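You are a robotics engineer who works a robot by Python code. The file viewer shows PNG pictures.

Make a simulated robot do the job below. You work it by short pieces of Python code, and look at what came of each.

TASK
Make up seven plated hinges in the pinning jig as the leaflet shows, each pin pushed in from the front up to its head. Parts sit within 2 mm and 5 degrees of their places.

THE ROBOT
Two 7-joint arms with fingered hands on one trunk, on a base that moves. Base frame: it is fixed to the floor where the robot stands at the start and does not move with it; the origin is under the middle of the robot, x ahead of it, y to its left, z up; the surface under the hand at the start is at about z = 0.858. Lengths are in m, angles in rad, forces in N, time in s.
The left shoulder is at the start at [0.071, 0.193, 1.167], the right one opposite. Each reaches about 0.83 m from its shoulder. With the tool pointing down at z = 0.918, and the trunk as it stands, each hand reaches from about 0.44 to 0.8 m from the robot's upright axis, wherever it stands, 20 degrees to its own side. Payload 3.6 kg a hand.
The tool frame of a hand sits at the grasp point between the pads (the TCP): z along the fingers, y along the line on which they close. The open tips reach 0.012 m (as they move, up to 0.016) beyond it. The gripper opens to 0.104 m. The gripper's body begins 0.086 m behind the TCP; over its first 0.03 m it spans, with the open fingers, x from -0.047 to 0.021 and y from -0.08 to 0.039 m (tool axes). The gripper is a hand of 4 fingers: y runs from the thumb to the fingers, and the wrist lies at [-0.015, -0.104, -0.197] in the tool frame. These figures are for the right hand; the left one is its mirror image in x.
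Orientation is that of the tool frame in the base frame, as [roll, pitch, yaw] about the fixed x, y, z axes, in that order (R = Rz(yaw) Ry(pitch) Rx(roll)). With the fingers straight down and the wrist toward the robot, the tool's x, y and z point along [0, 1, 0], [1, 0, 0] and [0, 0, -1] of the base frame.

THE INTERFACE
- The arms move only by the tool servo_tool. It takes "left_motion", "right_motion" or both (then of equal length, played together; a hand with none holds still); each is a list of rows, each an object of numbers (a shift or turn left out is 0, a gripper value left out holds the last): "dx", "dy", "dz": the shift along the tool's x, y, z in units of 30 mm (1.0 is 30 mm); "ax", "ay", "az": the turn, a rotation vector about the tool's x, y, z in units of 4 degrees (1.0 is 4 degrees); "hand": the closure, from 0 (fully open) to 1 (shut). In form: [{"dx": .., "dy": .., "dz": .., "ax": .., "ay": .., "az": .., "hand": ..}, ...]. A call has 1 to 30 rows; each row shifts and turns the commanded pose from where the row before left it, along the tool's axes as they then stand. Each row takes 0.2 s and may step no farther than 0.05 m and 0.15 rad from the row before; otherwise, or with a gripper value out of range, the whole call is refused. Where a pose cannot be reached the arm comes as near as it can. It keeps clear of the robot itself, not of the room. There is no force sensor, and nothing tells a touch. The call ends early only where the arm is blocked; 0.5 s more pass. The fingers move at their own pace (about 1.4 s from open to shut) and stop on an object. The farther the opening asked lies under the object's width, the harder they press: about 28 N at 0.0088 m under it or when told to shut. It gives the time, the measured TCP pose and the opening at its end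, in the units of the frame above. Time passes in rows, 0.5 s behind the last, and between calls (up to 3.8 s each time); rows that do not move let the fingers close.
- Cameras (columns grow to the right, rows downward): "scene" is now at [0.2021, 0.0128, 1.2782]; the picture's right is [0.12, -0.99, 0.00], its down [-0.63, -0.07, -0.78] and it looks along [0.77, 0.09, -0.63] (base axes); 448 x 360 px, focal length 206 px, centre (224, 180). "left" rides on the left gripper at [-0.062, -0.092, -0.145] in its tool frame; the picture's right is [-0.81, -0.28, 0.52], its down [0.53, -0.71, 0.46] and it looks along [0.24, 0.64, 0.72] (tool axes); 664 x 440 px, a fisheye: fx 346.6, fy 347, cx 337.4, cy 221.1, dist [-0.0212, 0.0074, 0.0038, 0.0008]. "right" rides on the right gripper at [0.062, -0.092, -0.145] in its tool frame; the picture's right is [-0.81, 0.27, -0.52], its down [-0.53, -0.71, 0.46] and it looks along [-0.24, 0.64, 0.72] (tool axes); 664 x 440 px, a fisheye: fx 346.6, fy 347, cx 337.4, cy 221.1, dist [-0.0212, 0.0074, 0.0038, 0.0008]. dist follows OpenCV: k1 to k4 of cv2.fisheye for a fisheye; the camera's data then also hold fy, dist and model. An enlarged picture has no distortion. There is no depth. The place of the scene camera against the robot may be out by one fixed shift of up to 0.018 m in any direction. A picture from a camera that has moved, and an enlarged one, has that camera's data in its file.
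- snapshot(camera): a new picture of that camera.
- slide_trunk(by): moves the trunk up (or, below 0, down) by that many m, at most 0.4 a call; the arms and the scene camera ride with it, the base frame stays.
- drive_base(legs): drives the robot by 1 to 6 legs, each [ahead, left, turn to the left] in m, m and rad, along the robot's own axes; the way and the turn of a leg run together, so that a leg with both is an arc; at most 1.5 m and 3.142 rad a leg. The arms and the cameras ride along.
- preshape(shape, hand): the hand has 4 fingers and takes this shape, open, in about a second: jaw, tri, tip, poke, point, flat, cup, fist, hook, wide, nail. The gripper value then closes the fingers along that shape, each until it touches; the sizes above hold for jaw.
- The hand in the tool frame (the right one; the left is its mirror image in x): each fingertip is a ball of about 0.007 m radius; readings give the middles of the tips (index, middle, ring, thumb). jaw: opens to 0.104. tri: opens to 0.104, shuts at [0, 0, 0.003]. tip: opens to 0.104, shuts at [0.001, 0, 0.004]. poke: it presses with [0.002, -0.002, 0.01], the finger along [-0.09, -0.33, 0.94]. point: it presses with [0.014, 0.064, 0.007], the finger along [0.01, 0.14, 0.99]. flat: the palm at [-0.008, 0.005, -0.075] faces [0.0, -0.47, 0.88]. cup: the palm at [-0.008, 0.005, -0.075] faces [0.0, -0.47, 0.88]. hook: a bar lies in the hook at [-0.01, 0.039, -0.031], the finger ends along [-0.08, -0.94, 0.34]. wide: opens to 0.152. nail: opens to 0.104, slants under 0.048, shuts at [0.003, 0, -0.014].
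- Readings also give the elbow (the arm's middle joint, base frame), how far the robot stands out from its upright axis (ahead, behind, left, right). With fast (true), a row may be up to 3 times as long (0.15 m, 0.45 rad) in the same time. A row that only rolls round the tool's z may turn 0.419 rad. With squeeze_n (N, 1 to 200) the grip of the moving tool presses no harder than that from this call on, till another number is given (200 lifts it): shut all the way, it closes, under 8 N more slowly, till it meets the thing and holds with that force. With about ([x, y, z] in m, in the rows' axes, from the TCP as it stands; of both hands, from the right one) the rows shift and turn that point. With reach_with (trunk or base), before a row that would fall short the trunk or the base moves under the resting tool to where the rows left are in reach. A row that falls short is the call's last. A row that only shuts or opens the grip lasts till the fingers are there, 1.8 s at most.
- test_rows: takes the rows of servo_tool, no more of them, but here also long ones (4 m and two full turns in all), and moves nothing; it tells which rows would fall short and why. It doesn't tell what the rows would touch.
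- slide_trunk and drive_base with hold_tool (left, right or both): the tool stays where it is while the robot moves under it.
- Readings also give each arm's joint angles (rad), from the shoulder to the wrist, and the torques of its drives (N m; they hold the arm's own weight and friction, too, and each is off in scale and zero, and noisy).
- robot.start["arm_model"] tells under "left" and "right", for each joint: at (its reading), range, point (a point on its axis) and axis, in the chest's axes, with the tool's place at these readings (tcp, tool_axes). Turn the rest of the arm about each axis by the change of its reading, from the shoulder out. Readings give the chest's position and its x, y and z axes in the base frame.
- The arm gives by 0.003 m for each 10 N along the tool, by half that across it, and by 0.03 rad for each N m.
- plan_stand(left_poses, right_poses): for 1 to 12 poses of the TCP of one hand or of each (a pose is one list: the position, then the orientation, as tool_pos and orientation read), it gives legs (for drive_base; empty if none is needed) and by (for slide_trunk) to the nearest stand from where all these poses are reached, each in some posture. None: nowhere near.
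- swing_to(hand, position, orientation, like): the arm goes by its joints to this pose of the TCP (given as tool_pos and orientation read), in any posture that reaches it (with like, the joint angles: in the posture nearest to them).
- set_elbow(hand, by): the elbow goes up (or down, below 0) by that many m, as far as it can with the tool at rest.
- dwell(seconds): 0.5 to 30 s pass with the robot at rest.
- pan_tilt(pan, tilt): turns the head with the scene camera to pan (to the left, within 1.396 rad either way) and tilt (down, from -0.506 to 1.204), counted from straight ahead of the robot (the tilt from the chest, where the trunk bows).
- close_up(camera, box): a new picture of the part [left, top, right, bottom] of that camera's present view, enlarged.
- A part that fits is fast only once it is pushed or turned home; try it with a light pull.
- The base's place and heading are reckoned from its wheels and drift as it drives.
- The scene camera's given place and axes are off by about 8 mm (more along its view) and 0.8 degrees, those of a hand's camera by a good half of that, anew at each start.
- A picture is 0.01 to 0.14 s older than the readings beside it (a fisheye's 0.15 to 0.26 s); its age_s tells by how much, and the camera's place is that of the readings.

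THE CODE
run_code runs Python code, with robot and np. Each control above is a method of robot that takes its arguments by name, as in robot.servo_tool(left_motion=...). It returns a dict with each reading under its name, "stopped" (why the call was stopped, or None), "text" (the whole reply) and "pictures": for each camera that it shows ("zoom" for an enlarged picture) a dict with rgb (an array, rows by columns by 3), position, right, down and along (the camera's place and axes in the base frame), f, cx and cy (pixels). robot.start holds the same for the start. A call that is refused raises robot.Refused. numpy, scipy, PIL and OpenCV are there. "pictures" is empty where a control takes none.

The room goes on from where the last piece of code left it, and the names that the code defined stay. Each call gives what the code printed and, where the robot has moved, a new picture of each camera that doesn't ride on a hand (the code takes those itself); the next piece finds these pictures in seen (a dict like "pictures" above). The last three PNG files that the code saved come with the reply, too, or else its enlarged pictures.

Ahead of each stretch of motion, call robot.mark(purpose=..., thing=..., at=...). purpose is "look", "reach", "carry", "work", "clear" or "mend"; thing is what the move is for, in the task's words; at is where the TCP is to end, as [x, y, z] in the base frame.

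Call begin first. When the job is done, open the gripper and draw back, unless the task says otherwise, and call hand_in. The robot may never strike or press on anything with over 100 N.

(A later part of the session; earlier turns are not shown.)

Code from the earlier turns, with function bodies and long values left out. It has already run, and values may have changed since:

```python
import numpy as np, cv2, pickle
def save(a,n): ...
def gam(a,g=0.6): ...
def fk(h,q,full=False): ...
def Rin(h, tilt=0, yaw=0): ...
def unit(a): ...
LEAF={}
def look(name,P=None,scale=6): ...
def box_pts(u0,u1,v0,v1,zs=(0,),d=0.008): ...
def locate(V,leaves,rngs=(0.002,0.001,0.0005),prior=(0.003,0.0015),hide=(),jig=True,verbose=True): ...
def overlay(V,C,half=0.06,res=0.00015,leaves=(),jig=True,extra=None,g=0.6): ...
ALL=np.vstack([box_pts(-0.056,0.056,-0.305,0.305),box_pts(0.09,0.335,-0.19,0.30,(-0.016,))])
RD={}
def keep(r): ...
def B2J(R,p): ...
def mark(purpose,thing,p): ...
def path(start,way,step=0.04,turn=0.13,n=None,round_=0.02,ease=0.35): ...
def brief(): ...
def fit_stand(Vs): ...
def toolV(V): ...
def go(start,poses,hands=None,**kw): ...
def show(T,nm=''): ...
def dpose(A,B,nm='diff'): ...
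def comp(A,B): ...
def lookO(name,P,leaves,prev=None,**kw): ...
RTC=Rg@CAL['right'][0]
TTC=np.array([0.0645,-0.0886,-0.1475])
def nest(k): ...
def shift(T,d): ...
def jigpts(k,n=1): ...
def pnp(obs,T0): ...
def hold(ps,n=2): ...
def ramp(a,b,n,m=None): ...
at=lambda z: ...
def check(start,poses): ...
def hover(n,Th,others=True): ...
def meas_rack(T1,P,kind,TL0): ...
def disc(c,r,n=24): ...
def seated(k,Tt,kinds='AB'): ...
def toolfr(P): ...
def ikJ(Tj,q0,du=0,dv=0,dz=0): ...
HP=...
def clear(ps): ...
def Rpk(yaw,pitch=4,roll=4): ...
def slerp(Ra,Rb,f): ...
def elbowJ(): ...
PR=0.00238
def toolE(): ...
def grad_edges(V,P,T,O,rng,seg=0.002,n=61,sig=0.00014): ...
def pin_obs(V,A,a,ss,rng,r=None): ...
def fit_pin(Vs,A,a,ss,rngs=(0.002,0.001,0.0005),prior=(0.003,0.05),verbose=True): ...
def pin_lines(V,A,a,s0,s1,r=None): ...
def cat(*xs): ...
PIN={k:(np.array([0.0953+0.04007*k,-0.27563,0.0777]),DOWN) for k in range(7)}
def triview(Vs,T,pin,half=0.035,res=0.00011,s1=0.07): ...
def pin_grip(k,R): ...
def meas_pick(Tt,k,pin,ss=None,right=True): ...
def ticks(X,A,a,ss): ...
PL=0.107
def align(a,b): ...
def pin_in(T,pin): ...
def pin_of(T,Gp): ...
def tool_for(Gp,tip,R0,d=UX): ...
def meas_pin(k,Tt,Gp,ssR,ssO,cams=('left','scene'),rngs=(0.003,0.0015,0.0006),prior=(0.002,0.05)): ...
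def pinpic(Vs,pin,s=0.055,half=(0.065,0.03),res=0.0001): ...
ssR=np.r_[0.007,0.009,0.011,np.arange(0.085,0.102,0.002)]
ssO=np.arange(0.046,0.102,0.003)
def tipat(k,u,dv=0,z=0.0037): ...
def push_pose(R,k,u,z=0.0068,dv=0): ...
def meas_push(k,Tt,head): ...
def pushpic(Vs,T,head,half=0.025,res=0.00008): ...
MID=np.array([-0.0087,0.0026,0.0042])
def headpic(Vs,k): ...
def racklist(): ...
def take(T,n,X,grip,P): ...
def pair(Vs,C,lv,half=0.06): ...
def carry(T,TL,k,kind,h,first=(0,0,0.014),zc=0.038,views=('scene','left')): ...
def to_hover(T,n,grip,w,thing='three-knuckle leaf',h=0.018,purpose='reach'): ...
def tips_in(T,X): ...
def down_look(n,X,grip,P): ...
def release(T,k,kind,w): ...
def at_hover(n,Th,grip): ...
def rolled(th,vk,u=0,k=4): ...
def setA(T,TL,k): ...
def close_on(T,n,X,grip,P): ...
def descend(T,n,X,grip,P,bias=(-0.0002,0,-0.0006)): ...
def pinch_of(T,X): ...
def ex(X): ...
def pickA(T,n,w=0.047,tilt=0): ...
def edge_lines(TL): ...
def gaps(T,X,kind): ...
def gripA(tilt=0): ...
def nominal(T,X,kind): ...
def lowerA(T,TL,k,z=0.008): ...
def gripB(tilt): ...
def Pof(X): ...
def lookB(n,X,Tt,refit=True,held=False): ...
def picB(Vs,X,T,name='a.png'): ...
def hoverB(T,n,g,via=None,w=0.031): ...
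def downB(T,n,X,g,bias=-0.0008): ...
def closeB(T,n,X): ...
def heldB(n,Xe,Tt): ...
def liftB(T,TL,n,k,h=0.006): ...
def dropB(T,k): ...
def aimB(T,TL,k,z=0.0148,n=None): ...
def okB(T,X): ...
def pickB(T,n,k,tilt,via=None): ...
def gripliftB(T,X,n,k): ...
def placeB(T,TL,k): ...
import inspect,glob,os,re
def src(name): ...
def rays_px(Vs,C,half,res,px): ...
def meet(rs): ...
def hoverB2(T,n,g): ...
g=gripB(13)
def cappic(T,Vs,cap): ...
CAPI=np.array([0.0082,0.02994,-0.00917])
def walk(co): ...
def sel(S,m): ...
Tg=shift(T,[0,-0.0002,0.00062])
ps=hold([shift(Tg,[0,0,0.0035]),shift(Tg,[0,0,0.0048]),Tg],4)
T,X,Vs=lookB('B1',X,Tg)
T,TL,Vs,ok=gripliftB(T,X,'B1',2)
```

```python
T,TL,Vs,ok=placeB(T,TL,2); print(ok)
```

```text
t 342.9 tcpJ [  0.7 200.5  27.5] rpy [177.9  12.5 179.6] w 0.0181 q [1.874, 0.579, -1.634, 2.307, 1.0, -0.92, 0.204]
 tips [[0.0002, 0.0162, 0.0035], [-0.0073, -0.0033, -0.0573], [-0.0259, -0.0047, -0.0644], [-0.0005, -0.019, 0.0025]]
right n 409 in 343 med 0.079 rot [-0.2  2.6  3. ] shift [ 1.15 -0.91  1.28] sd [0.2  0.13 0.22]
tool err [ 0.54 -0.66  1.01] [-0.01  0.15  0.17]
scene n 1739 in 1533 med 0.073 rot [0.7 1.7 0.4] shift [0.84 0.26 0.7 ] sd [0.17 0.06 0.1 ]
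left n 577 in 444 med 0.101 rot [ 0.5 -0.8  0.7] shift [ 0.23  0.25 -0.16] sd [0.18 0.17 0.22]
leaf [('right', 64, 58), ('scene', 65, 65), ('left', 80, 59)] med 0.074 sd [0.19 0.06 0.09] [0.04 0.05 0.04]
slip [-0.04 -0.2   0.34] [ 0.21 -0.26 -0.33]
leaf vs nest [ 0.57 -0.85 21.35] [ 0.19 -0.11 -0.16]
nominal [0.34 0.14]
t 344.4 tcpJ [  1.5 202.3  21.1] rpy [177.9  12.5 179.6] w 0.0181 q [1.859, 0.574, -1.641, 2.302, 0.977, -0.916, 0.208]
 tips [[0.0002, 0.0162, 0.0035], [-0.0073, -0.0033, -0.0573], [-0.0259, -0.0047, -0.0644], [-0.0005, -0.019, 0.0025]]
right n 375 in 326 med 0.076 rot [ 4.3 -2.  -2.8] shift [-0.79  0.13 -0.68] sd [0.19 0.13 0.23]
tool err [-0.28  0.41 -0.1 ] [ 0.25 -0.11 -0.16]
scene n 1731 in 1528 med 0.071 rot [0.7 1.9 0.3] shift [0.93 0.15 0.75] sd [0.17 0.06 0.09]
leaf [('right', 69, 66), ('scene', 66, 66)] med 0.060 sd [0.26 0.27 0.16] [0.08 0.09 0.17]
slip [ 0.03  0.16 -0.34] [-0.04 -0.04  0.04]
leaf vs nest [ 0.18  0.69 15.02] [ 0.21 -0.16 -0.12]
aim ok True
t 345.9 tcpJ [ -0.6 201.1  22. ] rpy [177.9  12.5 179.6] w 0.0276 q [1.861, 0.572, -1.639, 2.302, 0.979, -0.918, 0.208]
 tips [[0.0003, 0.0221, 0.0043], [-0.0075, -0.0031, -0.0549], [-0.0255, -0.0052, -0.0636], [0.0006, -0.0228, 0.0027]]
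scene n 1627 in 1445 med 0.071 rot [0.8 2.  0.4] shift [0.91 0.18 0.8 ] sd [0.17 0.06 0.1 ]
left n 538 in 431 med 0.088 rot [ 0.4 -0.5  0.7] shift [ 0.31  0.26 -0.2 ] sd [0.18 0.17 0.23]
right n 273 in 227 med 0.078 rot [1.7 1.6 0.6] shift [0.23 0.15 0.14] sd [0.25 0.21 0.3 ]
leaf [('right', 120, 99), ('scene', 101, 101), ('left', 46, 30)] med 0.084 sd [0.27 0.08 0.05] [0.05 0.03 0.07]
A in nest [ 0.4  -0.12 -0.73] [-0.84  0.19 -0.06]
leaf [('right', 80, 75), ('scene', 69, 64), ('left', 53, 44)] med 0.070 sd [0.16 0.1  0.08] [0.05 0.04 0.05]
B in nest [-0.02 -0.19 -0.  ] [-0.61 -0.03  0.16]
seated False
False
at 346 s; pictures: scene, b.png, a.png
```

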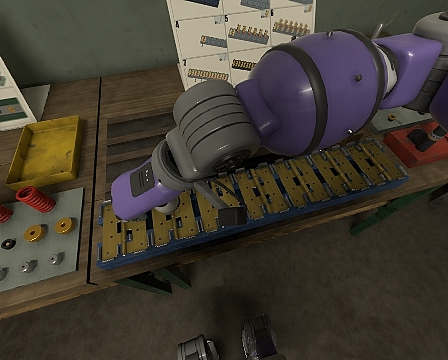

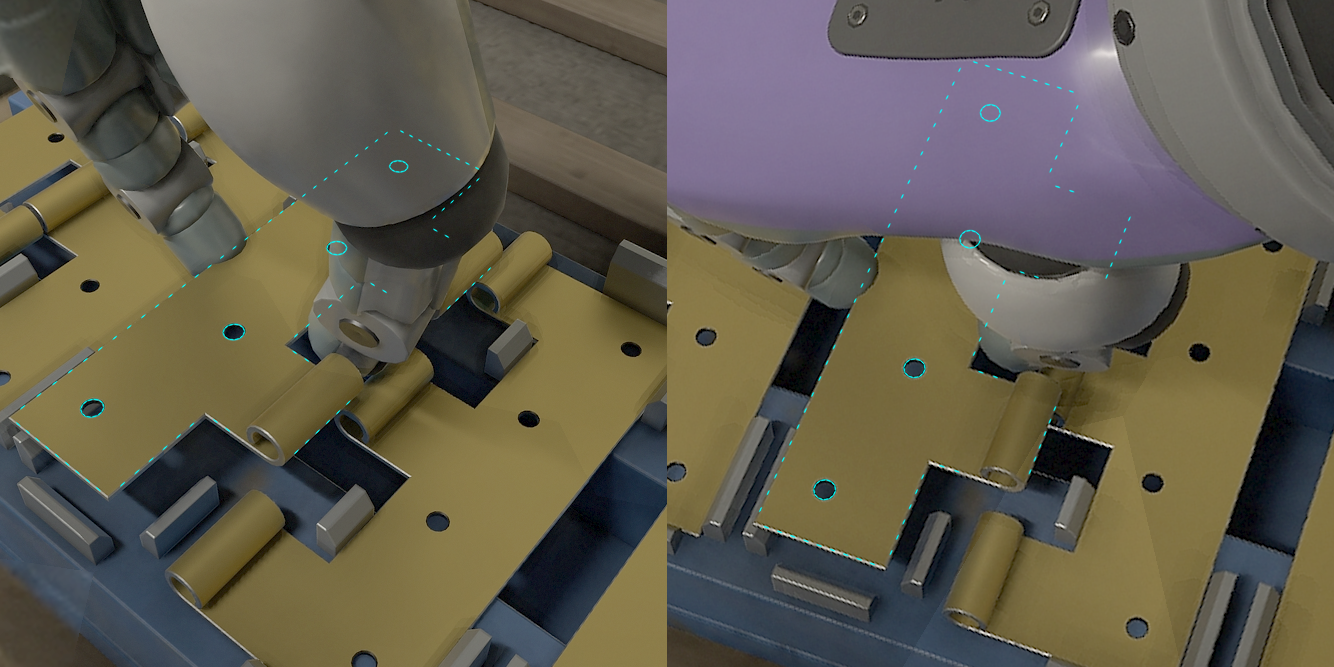

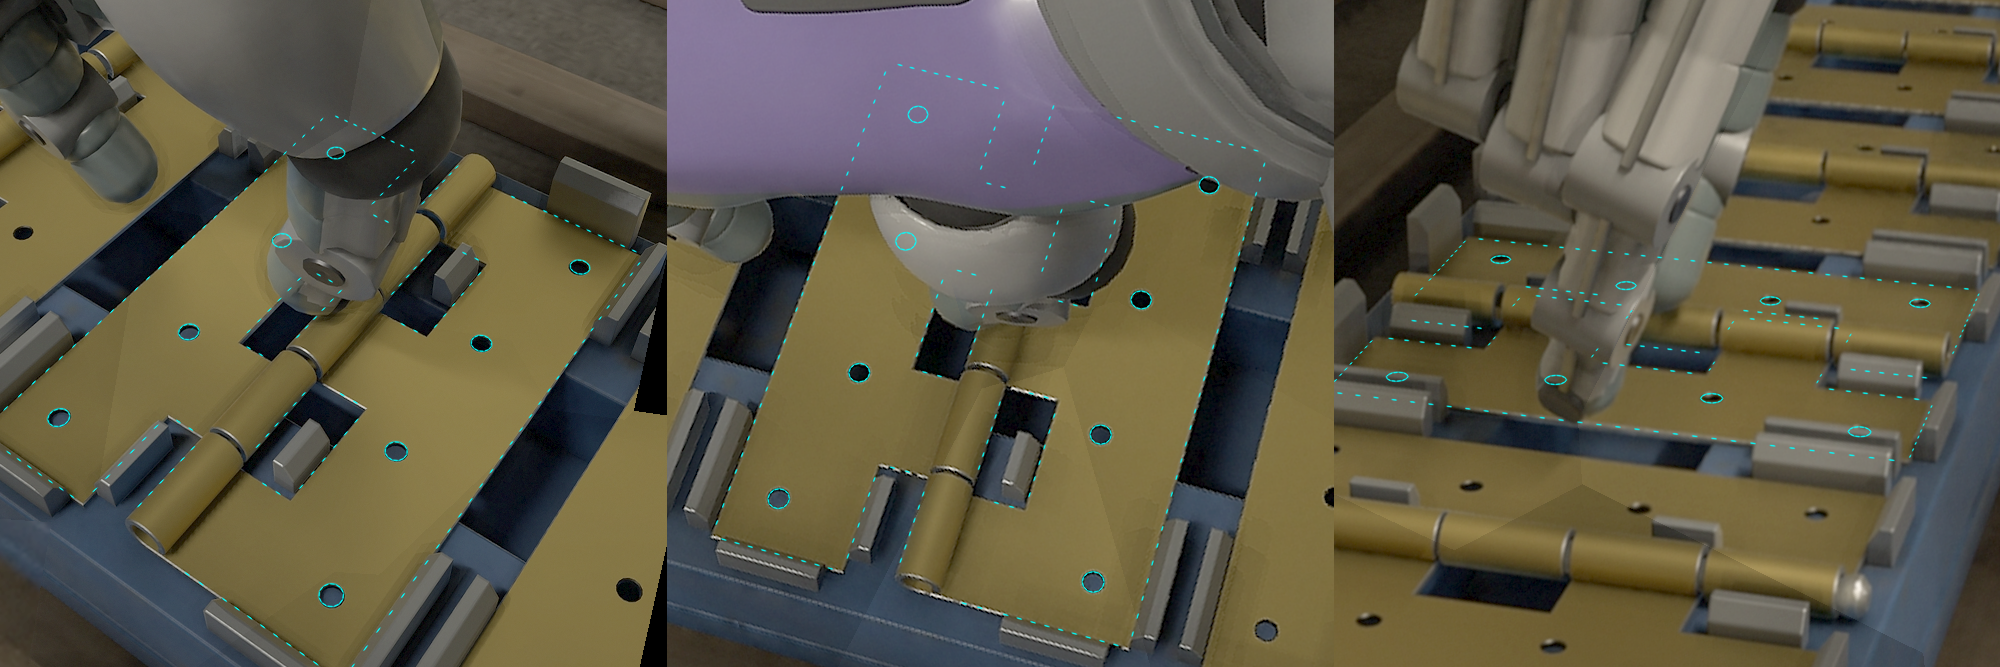

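```python
LEAF['A#2']=(np.eye(3),nest(2)[1]+[0.0003,0,-0.0002]); LEAF.pop('B1',None)
for n in ['Rpk','pin_grip','meas_pick','tool_for','meas_pin','tipat','mouthpic','push_pose','meas_push','pushpic','headpic','fit_pin','pin_in','pin_of','pinpic','clear','elbowJ','ikJ','fit_stand']: src(n)
```

```text
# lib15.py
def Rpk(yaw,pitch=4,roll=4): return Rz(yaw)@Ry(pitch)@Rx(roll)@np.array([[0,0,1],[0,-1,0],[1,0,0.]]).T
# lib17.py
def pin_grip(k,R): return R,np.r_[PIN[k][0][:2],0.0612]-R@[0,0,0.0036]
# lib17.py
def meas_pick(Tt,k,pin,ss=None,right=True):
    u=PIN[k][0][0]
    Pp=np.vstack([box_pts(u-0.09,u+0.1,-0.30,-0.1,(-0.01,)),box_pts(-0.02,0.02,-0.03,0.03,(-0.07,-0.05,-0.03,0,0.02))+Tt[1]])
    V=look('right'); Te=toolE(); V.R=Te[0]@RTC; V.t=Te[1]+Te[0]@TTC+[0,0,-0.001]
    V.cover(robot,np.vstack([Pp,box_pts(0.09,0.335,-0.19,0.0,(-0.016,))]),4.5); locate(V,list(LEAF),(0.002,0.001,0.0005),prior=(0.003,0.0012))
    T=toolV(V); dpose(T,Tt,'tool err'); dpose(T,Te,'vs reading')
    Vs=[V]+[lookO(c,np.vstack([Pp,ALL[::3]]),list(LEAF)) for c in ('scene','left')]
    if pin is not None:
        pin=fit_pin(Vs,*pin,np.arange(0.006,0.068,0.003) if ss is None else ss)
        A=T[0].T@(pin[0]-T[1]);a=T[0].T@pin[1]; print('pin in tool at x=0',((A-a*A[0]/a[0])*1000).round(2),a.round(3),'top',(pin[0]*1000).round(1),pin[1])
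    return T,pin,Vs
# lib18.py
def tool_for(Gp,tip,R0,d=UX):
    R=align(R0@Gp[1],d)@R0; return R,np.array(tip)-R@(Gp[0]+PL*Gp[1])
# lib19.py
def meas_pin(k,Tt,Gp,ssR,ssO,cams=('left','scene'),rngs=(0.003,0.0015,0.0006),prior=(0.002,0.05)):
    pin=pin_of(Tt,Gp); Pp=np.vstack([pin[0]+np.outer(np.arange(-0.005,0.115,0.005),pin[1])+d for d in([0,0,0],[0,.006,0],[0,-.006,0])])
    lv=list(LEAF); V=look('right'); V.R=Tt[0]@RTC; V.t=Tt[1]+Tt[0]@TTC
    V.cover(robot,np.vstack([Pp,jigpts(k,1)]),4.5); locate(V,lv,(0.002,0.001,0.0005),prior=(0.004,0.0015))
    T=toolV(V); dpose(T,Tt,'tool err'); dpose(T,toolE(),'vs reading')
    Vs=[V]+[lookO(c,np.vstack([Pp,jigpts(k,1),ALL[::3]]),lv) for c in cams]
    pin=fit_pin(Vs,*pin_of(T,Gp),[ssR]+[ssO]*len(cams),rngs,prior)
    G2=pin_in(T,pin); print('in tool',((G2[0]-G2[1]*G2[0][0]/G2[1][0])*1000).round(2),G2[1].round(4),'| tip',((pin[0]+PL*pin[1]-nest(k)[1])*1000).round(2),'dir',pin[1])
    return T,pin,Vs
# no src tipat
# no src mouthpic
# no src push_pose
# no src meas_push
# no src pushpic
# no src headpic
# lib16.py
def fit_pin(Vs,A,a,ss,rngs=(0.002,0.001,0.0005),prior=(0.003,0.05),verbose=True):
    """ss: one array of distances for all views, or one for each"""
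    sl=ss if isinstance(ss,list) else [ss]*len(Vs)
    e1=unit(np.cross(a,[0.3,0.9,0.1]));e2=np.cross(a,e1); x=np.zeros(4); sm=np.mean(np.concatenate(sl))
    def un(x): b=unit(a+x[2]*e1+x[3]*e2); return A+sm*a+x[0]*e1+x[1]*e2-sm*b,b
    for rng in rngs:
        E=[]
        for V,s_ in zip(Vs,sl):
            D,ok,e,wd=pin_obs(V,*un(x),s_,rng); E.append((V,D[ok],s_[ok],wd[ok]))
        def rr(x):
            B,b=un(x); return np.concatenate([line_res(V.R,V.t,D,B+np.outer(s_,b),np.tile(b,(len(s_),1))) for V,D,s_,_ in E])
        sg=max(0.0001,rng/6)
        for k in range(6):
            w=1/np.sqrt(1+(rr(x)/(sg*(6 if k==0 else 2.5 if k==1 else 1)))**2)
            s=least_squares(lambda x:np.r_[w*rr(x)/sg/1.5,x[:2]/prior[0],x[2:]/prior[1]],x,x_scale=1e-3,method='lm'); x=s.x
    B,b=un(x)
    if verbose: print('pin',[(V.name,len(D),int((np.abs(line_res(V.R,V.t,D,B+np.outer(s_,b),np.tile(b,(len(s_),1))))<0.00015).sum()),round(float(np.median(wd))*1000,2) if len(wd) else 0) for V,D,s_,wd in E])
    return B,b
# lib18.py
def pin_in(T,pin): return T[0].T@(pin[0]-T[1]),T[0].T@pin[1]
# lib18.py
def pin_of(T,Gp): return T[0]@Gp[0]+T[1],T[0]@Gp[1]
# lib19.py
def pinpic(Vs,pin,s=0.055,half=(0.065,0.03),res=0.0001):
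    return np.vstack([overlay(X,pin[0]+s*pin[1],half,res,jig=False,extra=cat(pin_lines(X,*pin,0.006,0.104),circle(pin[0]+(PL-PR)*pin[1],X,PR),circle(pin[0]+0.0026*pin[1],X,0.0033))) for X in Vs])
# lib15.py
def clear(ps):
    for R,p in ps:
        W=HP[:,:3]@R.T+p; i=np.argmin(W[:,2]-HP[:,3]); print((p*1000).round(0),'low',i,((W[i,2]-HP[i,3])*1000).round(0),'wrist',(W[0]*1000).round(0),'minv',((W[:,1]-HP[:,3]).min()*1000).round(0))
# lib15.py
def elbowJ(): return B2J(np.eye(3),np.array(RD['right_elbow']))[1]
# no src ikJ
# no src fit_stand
at 346 s; pictures: none, as the robot has not moved
```

```python
import linecache
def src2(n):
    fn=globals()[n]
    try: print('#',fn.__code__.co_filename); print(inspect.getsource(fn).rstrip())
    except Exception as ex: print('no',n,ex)
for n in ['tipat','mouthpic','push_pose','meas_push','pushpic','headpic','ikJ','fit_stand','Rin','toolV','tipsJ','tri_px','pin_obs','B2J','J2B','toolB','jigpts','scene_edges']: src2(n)
print(PIN,PL,PR,ssR,ssO,MID); print(HP*1000); print({k:(v if np.size(v)<10 else '...') for k,v in RD.items() if k!='text'})
```

```text
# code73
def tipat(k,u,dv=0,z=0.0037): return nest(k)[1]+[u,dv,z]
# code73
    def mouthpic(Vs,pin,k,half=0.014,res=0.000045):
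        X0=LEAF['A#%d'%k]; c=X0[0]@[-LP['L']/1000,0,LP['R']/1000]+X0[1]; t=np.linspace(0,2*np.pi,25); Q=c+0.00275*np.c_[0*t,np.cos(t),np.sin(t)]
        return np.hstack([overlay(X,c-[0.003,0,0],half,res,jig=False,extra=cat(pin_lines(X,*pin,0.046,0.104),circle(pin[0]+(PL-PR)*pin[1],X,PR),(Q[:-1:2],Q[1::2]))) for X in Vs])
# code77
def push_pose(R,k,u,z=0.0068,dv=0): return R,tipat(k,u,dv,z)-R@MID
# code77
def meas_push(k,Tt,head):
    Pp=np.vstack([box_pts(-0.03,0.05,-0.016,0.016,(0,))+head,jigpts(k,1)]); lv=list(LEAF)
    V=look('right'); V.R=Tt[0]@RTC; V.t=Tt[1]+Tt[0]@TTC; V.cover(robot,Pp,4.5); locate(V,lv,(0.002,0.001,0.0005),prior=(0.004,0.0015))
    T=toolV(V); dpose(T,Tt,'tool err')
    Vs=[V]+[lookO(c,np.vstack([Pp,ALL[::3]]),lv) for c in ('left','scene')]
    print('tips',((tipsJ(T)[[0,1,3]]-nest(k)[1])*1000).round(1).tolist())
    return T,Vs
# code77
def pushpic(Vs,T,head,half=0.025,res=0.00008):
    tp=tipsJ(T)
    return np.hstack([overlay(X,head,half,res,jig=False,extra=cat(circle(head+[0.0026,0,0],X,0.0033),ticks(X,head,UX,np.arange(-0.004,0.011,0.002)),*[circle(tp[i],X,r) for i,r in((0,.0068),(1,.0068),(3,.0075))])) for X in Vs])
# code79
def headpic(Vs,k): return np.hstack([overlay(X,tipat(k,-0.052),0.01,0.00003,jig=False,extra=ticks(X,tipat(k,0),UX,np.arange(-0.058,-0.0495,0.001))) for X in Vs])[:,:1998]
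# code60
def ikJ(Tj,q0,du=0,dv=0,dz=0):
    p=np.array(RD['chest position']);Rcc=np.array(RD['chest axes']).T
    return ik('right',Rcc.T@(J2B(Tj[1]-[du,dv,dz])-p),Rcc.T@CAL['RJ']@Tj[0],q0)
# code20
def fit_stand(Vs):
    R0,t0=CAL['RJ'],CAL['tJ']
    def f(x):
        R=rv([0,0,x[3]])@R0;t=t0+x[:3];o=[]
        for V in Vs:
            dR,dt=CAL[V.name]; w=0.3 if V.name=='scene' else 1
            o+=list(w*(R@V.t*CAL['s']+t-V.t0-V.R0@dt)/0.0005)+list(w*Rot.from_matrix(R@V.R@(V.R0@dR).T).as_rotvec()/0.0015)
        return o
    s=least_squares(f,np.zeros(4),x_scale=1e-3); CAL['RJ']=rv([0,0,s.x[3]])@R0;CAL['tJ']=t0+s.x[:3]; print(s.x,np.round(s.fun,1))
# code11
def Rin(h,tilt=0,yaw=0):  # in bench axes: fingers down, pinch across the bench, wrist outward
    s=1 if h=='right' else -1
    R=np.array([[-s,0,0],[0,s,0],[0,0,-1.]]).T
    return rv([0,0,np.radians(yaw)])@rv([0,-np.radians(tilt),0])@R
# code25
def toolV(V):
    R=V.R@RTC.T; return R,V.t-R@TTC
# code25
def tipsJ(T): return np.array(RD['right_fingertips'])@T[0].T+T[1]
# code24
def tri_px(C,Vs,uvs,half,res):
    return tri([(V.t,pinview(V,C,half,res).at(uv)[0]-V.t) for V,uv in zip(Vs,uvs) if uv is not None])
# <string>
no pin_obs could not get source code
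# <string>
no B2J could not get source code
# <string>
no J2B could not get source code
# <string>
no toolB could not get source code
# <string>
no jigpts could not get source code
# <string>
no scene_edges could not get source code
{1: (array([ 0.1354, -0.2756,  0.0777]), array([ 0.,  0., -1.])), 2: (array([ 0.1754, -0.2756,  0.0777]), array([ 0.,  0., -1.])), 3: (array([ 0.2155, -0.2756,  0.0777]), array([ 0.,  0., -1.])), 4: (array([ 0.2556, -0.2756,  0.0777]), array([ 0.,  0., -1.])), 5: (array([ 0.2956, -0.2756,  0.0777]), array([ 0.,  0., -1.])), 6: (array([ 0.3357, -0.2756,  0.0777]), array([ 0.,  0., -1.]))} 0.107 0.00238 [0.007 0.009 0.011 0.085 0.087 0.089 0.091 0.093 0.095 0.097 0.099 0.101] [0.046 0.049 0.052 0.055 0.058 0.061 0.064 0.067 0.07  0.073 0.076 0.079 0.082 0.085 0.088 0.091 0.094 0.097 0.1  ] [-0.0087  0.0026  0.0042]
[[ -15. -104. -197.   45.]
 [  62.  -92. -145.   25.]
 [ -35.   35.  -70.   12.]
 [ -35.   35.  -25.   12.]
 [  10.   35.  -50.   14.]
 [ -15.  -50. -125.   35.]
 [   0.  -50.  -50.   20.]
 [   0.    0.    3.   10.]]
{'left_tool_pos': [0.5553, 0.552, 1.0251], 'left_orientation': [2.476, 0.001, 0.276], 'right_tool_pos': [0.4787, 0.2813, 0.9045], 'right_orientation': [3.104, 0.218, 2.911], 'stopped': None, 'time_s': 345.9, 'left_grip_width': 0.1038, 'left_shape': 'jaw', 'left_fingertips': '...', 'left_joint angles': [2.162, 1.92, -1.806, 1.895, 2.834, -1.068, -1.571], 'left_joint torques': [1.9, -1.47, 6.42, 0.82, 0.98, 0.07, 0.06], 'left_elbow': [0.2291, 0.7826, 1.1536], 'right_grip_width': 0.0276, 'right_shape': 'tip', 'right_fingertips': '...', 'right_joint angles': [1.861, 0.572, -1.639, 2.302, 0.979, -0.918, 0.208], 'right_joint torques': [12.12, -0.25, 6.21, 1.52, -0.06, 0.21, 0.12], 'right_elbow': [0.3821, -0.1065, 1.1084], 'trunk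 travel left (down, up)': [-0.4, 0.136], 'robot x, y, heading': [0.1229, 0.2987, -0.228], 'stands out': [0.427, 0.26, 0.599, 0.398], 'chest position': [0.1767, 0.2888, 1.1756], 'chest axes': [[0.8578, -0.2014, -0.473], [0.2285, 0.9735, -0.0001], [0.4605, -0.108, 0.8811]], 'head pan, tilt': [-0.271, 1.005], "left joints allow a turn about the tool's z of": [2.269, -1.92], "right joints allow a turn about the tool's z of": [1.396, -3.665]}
at 346 s; pictures: none, as the robot has not moved
```

```python
src('ik')
GP0=(np.array([0.0159,-0.003,-0.0004]),unit(np.array([-0.977,0.137,0.164])))
Ti=tool_for(GP0,tipat(2,-0.057,0,0.009),Rin('right')); show(Ti,'insert'); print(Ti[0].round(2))
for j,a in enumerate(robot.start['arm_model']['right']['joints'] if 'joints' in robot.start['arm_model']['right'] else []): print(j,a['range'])
qi=[1.85,0.9,-1.6,2.3,1.2,-0.85,0.0]; qp=[0.3,0.6,-0.3,1.8,0.3,0.3,0.0]
for du,dv in ((-0.10,-0.12),(-0.135,-0.12),(-0.135,-0.06),(-0.135,-0.18),(-0.16,-0.12)):
    print('stand',du,dv)
    for k in range(2,8):
        q,e,m=ikJ(tool_for(GP0,tipat(k,-0.057,0,0.009),Rin('right')),qi,du,dv); print('  ins',k,q.round(2),round(e,4),round(m,2))
    for j in (1,4,5,6):
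        q,e,m=ikJ(pin_grip(j,Rpk(18,2,3)),qp,du,dv); print('  pick',j,q.round(2),round(e,4),round(m,2))
```

```text
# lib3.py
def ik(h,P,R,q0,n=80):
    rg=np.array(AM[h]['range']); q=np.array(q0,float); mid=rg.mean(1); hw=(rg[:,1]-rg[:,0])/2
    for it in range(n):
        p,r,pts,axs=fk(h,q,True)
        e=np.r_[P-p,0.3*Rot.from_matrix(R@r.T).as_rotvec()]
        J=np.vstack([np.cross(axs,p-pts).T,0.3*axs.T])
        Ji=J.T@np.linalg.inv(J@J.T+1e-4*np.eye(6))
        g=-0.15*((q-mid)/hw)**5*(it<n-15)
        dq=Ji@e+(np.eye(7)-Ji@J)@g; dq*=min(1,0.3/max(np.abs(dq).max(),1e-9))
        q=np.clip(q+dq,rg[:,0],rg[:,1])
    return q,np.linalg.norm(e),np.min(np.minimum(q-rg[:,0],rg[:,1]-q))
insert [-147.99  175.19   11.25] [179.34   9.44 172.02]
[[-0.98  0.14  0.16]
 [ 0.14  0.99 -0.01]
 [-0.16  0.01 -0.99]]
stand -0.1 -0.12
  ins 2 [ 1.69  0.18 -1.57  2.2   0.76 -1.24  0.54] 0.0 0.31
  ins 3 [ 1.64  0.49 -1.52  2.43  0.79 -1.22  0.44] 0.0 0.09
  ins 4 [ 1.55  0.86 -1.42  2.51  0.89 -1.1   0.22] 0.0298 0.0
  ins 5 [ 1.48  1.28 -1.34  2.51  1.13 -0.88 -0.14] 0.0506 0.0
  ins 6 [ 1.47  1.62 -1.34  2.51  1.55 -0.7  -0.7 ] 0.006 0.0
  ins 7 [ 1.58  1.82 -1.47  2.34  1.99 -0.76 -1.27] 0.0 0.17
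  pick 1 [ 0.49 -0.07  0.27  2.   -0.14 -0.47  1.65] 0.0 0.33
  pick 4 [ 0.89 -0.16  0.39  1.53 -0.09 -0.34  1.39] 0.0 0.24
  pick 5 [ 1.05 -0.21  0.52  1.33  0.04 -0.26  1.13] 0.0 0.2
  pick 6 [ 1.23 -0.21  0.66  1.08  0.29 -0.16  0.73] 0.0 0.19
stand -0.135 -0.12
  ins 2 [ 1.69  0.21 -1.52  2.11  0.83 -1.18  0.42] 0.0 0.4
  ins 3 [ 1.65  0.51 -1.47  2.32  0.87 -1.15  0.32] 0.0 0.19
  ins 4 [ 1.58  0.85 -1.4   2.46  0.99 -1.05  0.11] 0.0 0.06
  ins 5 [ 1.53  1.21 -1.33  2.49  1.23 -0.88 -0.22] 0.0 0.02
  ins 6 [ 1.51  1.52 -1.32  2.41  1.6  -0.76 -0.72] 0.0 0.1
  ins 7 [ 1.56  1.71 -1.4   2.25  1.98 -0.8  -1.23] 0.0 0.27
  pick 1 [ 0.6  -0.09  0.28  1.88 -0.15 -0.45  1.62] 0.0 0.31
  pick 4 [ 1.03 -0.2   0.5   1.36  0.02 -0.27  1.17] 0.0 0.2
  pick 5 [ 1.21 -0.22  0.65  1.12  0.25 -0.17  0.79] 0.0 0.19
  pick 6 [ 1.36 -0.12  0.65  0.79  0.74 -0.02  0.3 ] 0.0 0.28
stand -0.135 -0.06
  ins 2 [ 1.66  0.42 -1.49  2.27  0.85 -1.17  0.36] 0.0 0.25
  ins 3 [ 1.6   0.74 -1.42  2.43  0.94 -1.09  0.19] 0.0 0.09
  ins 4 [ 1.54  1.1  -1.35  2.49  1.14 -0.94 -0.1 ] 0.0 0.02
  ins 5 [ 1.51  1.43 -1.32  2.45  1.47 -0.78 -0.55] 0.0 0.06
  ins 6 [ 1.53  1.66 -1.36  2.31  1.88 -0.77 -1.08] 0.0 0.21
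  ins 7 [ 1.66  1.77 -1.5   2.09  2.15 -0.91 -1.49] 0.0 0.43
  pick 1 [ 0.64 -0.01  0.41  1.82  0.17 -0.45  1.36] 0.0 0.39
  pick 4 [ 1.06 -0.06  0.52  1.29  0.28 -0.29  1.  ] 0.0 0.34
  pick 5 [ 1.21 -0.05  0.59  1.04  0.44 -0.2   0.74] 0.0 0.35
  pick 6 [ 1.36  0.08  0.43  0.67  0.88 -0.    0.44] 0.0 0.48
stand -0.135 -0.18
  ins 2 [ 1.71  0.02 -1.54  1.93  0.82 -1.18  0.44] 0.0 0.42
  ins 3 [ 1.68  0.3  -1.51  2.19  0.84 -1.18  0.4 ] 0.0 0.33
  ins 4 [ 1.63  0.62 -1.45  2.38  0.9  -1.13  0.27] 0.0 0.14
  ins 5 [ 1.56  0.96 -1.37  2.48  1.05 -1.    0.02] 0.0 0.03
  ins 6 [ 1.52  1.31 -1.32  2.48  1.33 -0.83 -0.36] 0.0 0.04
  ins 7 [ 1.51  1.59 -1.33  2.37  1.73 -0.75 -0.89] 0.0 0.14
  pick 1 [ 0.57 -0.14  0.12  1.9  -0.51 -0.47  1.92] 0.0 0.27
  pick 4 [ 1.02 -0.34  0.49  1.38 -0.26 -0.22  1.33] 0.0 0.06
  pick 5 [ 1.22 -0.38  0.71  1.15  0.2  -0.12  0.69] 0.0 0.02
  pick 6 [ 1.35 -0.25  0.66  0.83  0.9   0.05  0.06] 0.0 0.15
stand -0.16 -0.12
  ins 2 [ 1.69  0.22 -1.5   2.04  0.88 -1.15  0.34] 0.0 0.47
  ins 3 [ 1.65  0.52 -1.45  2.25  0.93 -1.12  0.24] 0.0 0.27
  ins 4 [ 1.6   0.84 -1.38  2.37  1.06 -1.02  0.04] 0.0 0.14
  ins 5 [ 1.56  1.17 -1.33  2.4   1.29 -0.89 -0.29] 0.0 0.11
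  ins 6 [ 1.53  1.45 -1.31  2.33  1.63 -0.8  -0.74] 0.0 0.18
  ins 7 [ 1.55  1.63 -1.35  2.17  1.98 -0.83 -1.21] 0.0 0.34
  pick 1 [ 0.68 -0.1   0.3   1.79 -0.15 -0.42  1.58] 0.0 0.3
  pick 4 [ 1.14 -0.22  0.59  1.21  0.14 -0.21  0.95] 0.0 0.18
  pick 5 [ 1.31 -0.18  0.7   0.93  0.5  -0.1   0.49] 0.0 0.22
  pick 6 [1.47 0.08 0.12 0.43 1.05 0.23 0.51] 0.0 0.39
at 346 s; pictures: none, as the robot has not moved
```

```python
T1=shift(T,[0.02,-0.01,0.065])
mark('clear','two-knuckle leaf in nest 2',T1[1])
ps=path(T,[shift(T,[0,0,0.03]),T1],n=4,round_=0.015,ease=0.7); assert check(T,ps)
go(T,ps); brief()
mark('reach','pin for hinge 2',pin_grip(1,Rpk(18,4,6))[1])
keep(robot.preshape(shape='tri',hand='right'))
r=keep(robot.drive_base(legs=[[-0.145,-0.12,0.0]])); print(r['stopped'],RD['robot x, y, heading']); brief()
keep(robot.dwell(seconds=0.5))
lv=list(LEAF)
W=[]
for cam in ('scene','left','right'):
    V=look(cam); V.cover(robot,ALL[::2] if cam!='right' else np.vstack([jigpts(k,1) for k in (2,3,4)]),6 if cam!='right' else 4.5); locate(V,lv,(0.006,0.004,0.002,0.001,0.0005),prior=(0.02,0.01)); W.append(V); print(cam,(V.t*1000).round(1))
save(np.hstack([overlay(V,nest(3)[1],(0.16,0.1),0.0005,leaves=[(n[0],X) for n,X in LEAF.items()]) for V in W]),'a.png')
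save(np.hstack([gam(V.base['rgb']) for V in W[1:]]),'b.png')
```

```text
t 347.2 tcpJ [ 19.2 192.   85.3] rpy [177.9  12.5 179.7] w 0.0288 q [2.018, 0.611, -1.552, 2.283, 1.25, -0.932, 0.115]
 tips [[0.0003, 0.0221, 0.0043], [-0.0089, -0.0042, -0.0483], [-0.0254, -0.0075, -0.056], [0.0004, -0.0228, 0.0034]]
None [-0.0407, 0.2154, -0.226]
t 350.5 tcpJ [-126.1   73.7   85.9] rpy [177.9  12.5 180. ] w 0.0966 q [2.016, 0.613, -1.552, 2.283, 1.248, -0.932, 0.113]
 tips [[0.009, 0.0595, 0.0029], [-0.0089, 0.0593, 0.0035], [-0.0254, -0.0075, -0.056], [0.0006, -0.0595, 0.0021]]
scene n 1231 in 1077 med 0.072 rot [ 0.5  1.6 -1.8] shift [-0.35 -1.4   0.82] sd [0.16 0.1  0.15]
scene [-320.8    3.4  357.5]
left n 831 in 693 med 0.093 rot [-0.4  0.2  1.1] shift [ 0.06 -3.49 -0.27] sd [0.22 0.1  0.24]
left [-265.4  475.   193.4]
right n 356 in 315 med 0.064 rot [ 1.6  1.1 -1.7] shift [-1.27 -2.61 -0.94] sd [0.25 0.19 0.25]
right [-222.1  -22.   210.2]
at 363 s; pictures: scene, a.png, b.png
```

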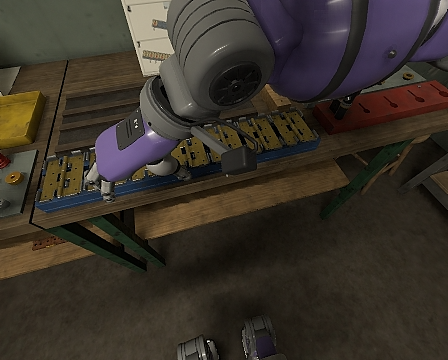

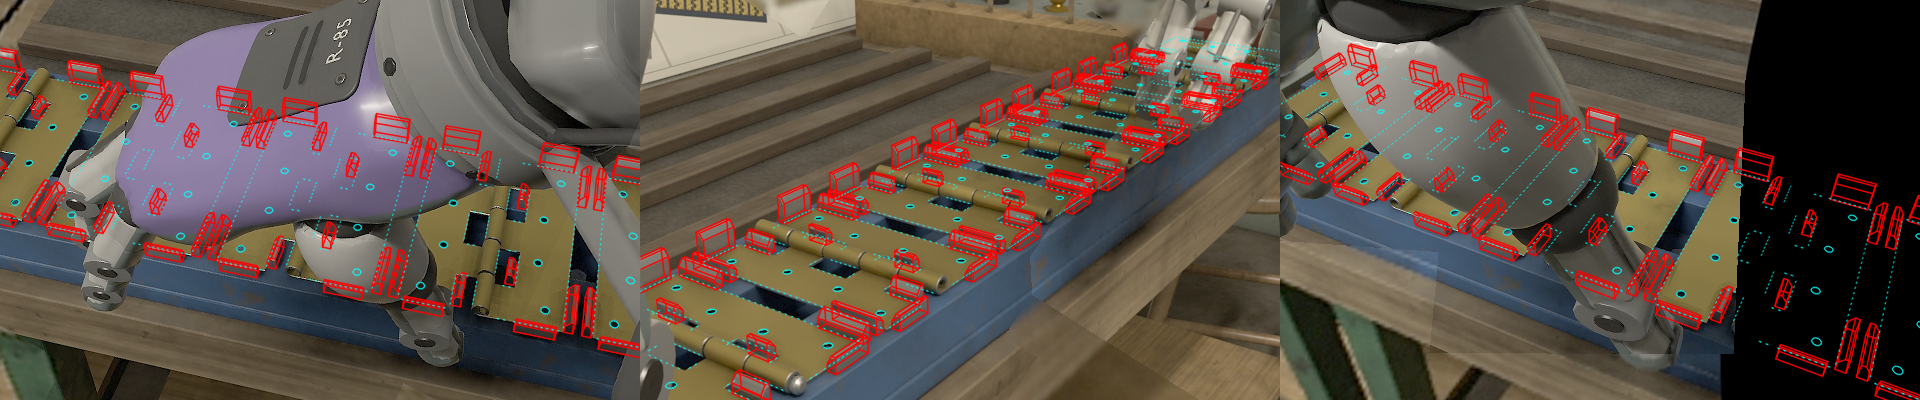

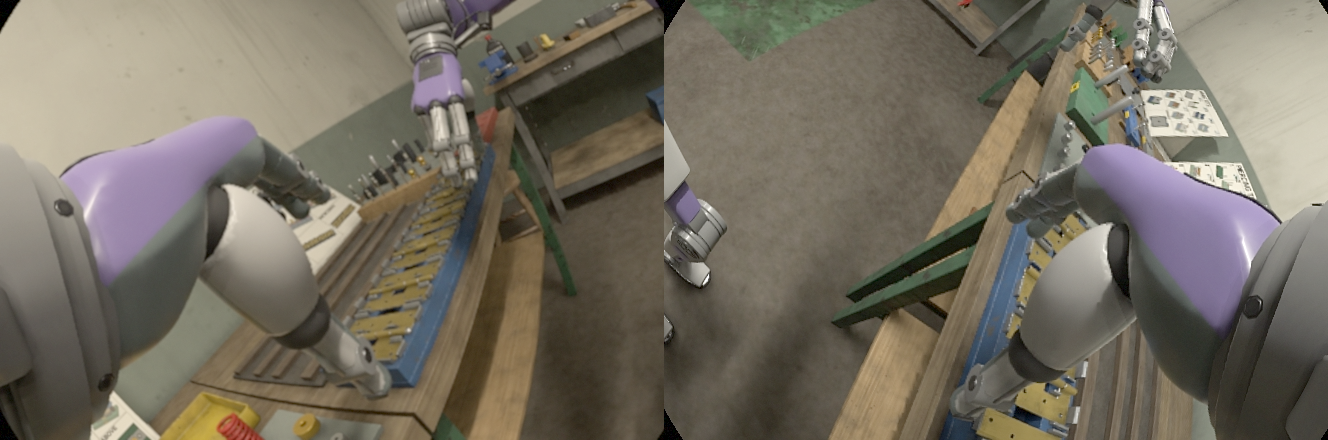

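```python
fit_stand(W[:2])
T=toolV(W[2]); show(T); dpose(T,toolE(),'vs reading'); print('elbow',elbowJ())
def armpts(Tj,q0):
    q,e,m=ikJ(Tj,q0); p,r,pts,axs=fk('right',q,True)
    c=np.array(RD['chest position']);Rcc=np.array(RD['chest axes']).T
    return q,e,m,np.array([B2J(np.eye(3),Rcc@x+c)[1] for x in pts])
q,e,m,A=armpts(T,RD['right_joint angles']); print(q.round(2),(A*1000).round(0))
def to_pin_path(T,j,R,n=None):
    Tg=pin_grip(j,R); Tpre=(R,Tg[1]-R[:,2]*0.024)
    mid=(T[1]+Tpre[1])/2; 
    way=[(slerp(T[0],R,0.5),np.r_[mid[0]+0.03,mid[1],0.125]),(R,Tpre[1]+[-0.025,0.0,0.022]),Tpre]
    return Tg,Tpre,path(T,way,step=0.044,turn=0.135,round_=0.05,ease=0.3,n=n)
R=Rpk(18,4,6)
Tg,Tpre,ps=to_pin_path(T,1,R); print(len(ps)); clear(ps[::2]+ps[-2:]); print(check(T,ps))
q=RD['right_joint angles']
for Y in ps[::2]+[ps[-1]]:
    q,e,m,A=armpts(Y,q); print(q.round(2),round(e,4),round(m,2),'elbow',(A[3]*1000).round(0))
```

```text
[ 0.0004  0.0031  0.0002 -0.0006] [-0.1  1.2  0.6  0.2  0.3 -0.5  0.  -0.4 -0.2 -0.2  0.2  0.4]
 [-127.61   71.55   83.31] [177.95  12.5  179.83]
vs reading [-2.19  0.74 -0.36] [-0.04  0.01 -0.2 ]
elbow [-0.1511 -0.3291  0.2721]
[ 1.82  0.59 -1.37  2.29  1.2  -1.09  0.06] [[-425. -107.  287.]
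 [-426. -175.  287.]
 [-350. -227.  268.]
 [-157. -326.  227.]
 [-137. -233.  241.]
 [-155.  -40.  276.]
 [-146.   -5.  234.]]
27
[-119.   62.   86.] low 7 73.0 wrist [-151.  -59.  271.] minv -104.0
[-101.   39.   91.] low 7 78.0 wrist [-143. -102.  259.] minv -147.0
[-80.  14.  97.] low 7 84.0 wrist [-137. -145.  242.] minv -190.0
[-57. -14. 103.] low 7 91.0 wrist [-134. -186.  223.] minv -231.0
[-32. -43. 110.] low 7 98.0 wrist [-133. -220.  201.] minv -265.0
[ -7. -73. 117.] low 6 99.0 wrist [-134. -246.  179.] minv -291.0
[  18. -104.  124.] low 6 99.0 wrist [-135. -263.  160.] minv -308.0
[  31. -136.  118.] low 0 88.0 wrist [-146. -270.  133.] minv -315.0
[  42. -167.  111.] low 0 65.0 wrist [-155. -270.  110.] minv -315.0
[  53. -197.  105.] low 0 51.0 wrist [-159. -266.   96.] minv -311.0
[  63. -225.   98.] low 0 44.0 wrist [-157. -259.   89.] minv -314.0
[  73. -251.   92.] low 0 43.0 wrist [-151. -252.   88.] minv -331.0
[  81. -275.   87.] low 3 40.0 wrist [-140. -247.   92.] minv -344.0
[ 109. -284.   63.] low 3 14.0 wrist [-110. -245.   73.] minv -348.0
[  92. -282.   78.] low 3 30.0 wrist [-128. -245.   87.] minv -347.0
[ 109. -284.   63.] low 3 14.0 wrist [-110. -245.   73.] minv -348.0
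True
[ 1.79  0.66 -1.34  2.31  1.19 -1.03  0.07] 0.0 0.21 elbow [-170. -346.  221.]
[ 1.63  0.8  -1.2   2.33  1.17 -0.94  0.07] 0.0 0.19 elbow [-205. -380.  196.]
[ 1.48  0.93 -1.08  2.33  1.17 -0.79  0.1 ] 0.0 0.19 elbow [-244. -410.  183.]
[ 1.33  1.04 -0.98  2.31  1.16 -0.59  0.16] 0.0 0.21 elbow [-282. -433.  179.]
[ 1.18  1.13 -0.88  2.27  1.1  -0.39  0.31] 0.0 0.24 elbow [-313. -448.  179.]
[ 0.95  1.14 -0.69  2.23  0.91 -0.26  0.59] 0.0 0.28 elbow [-340. -451.  164.]
[ 0.69  1.03 -0.41  2.19  0.72 -0.24  0.83] 0.0 0.32 elbow [-366. -437.  125.]
[ 0.48  0.83 -0.17  2.17  0.61 -0.27  0.93] 0.0 0.34 elbow [-399. -402.   71.]
[ 0.39  0.59 -0.01  2.16  0.54 -0.33  0.99] 0.0 0.35 elbow [-423. -349.   25.]
[ 0.37  0.37  0.09  2.15  0.44 -0.39  1.07] 0.0 0.37 elbow [-431. -291.   -5.]
[ 0.39  0.21  0.16  2.13  0.26 -0.45  1.26] 0.0 0.38 elbow [-428. -245.  -20.]
[ 0.43  0.12  0.18  2.12  0.03 -0.53  1.53] 0.0 0.4 elbow [-417. -219.  -24.]
[ 0.47  0.07  0.2   2.09 -0.15 -0.62  1.76] 0.0 0.42 elbow [-403. -203.  -26.]
[ 0.55  0.03  0.2   1.95 -0.23 -0.58  1.85] 0.0 0.43 elbow [-380. -191.  -24.]
[ 0.55  0.04  0.2   1.95 -0.23 -0.58  1.85] 0.0 0.44 elbow [-380. -192.  -24.]
at 366 s; pictures: scene
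```

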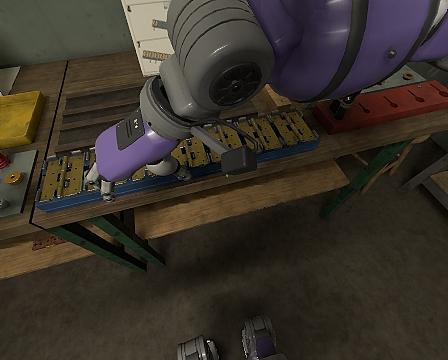

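```python
mark('reach','pin for hinge 2',Tg[1])
ps=hold(ps,3)
go(T,ps,ramp(0.104,0.026,len(ps),10),squeeze_n=200); brief(); print('elbow',elbowJ())
def meas_pick2(Tt,j,pin,ss=None):
    """hand camera from the reading; the static cameras give the pin"""
    u=Tt[1][0]
    Pp=np.vstack([box_pts(-0.02,0.02,-0.03,0.03,(-0.07,-0.05,-0.03,0,0.02))+Tt[1],box_pts(u,u+0.05,-0.29,-0.26,(0.01,0.04,0.07))])
    V=look('right'); Te=toolE(); V.R=Te[0]@RTC; V.t=Te[1]+Te[0]@TTC
    V.cover(robot,np.vstack([Pp,box_pts(u,0.35,-0.29,-0.26,(0.01,0.04,0.07))]),4.5)
    Vs=[V]+[lookO(c,np.vstack([Pp,ALL[::3]]),list(LEAF)) for c in ('scene','left')]
    return Te,Vs
T,Vs=meas_pick2(Tpre,1,None); dpose(T,Tpre,'reading vs aim')
save(np.hstack([gam(V.base['rgb']) for V in (Vs[0],Vs[2])]),'b.png')
save(triview(Vs,T,PIN[1],0.045,0.00014),'a.png')
```

```text
t 372.1 tcpJ [ 112.9 -283.6   64.9] rpy [-123.4  -82.6  -38.5] w 0.0263 q [0.562, 0.024, 0.208, 1.944, -0.213, -0.581, 1.815]
 tips [[0.0089, 0.0194, 0.0044], [-0.0088, 0.0205, 0.0035], [-0.0247, -0.0068, -0.0553], [-0.0003, -0.0216, 0.0032]]
elbow [-0.3737 -0.1875 -0.0267]
scene n 2068 in 1848 med 0.067 rot [ 0.5  0.8 -2.2] shift [-1.05  1.85  0.92] sd [0.13 0.09 0.12]
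left n 960 in 813 med 0.086 rot [-0.6 -0.7  0.2] shift [-0.23  0.4  -0.19] sd [0.2  0.09 0.22]
reading vs aim [5.63 0.82 1.6 ] [0.13 0.09 0.28]
at 372 s; pictures: scene, b.png, a.png
```

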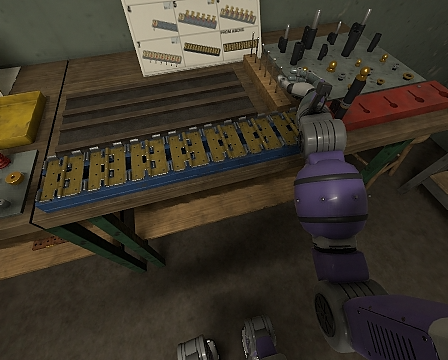

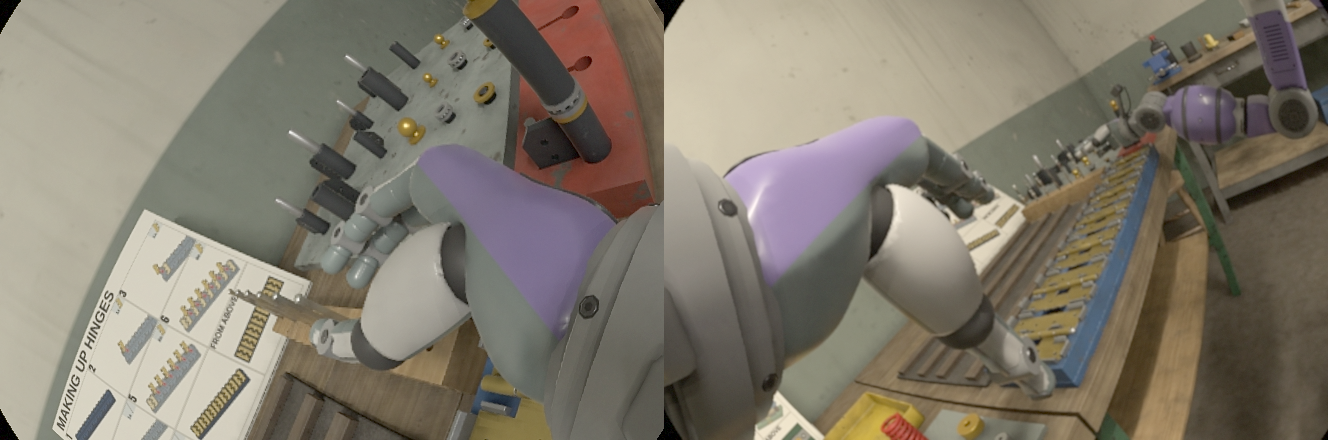

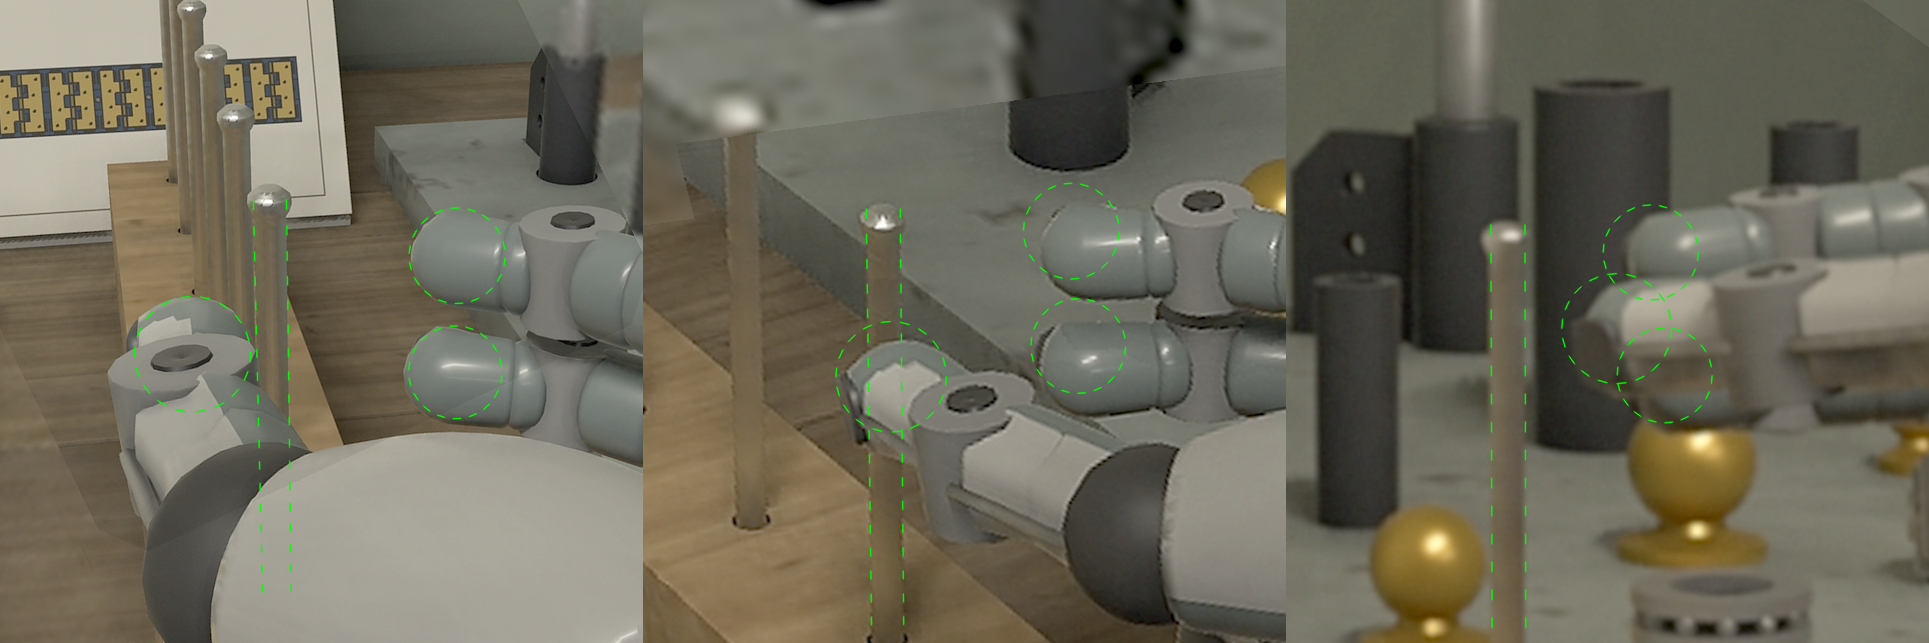

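```python
OFFP=np.array([-0.0038,0.00026,-0.0012])
T=shift(toolE(),OFFP); Vs[0].t=T[1]+T[0]@TTC
save(triview(Vs,T,PIN[1],0.045,0.00014),'b.png')
def meas_pick2(j,extra=0):
    T=shift(toolE(),OFFP); u=T[1][0]
    Pp=np.vstack([box_pts(-0.025,0.025,-0.03,0.03,(-0.07,-0.05,-0.03,0,0.025))+T[1],box_pts(u,u+0.05,-0.29,-0.26,(0.01,0.04,0.07))])
    V=look('right'); V.R=T[0]@RTC; V.t=T[1]+T[0]@TTC
    V.cover(robot,np.vstack([Pp,box_pts(u,0.35,-0.29,-0.26,(0.01,0.04,0.07))]),4.5)
    return T,[V]+[lookO(c,np.vstack([Pp,ALL[::3]]),list(LEAF),verbose=False) for c in ('scene','left')]
def pin_rel(T,pin):
    A=T[0].T@(pin[0]-T[1]);a=T[0].T@pin[1]; print('pin in tool at x=0',((A-a*A[0]/a[0])*1000).round(2),a.round(3),'head x',round(A[0]*1000,1))
Tg=pin_grip(1,R)
go(T,hold(path(T,[(Tg[0],Tg[1]-Tg[0][:,2]*0.012),Tg],n=4,round_=0.006,ease=0.8),4)); brief()
T,Vs=meas_pick2(1); dpose(T,Tg,'err'); pin_rel(T,PIN[1])
save(triview(Vs,T,PIN[1],0.025,0.00008),'a.png')
```

```text
t 373.8 tcpJ [ 133.5 -279.5   63.4] rpy [-124.3  -82.8  -38.2] w 0.0263 q [0.613, 0.072, 0.14, 1.869, -0.332, -0.585, 1.969]
 tips [[0.0089, 0.0194, 0.0044], [-0.0088, 0.0205, 0.0035], [-0.0247, -0.0068, -0.0553], [-0.0003, -0.0216, 0.0032]]
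err [-0.37 -2.25  0.58] [-0.06  0.02 -0.28]
pin in tool at x=0 [ 0.   -2.06  4.62] [-0.992  0.103  0.07 ] head x 15.7
at 374 s; pictures: scene, b.png, a.png
```

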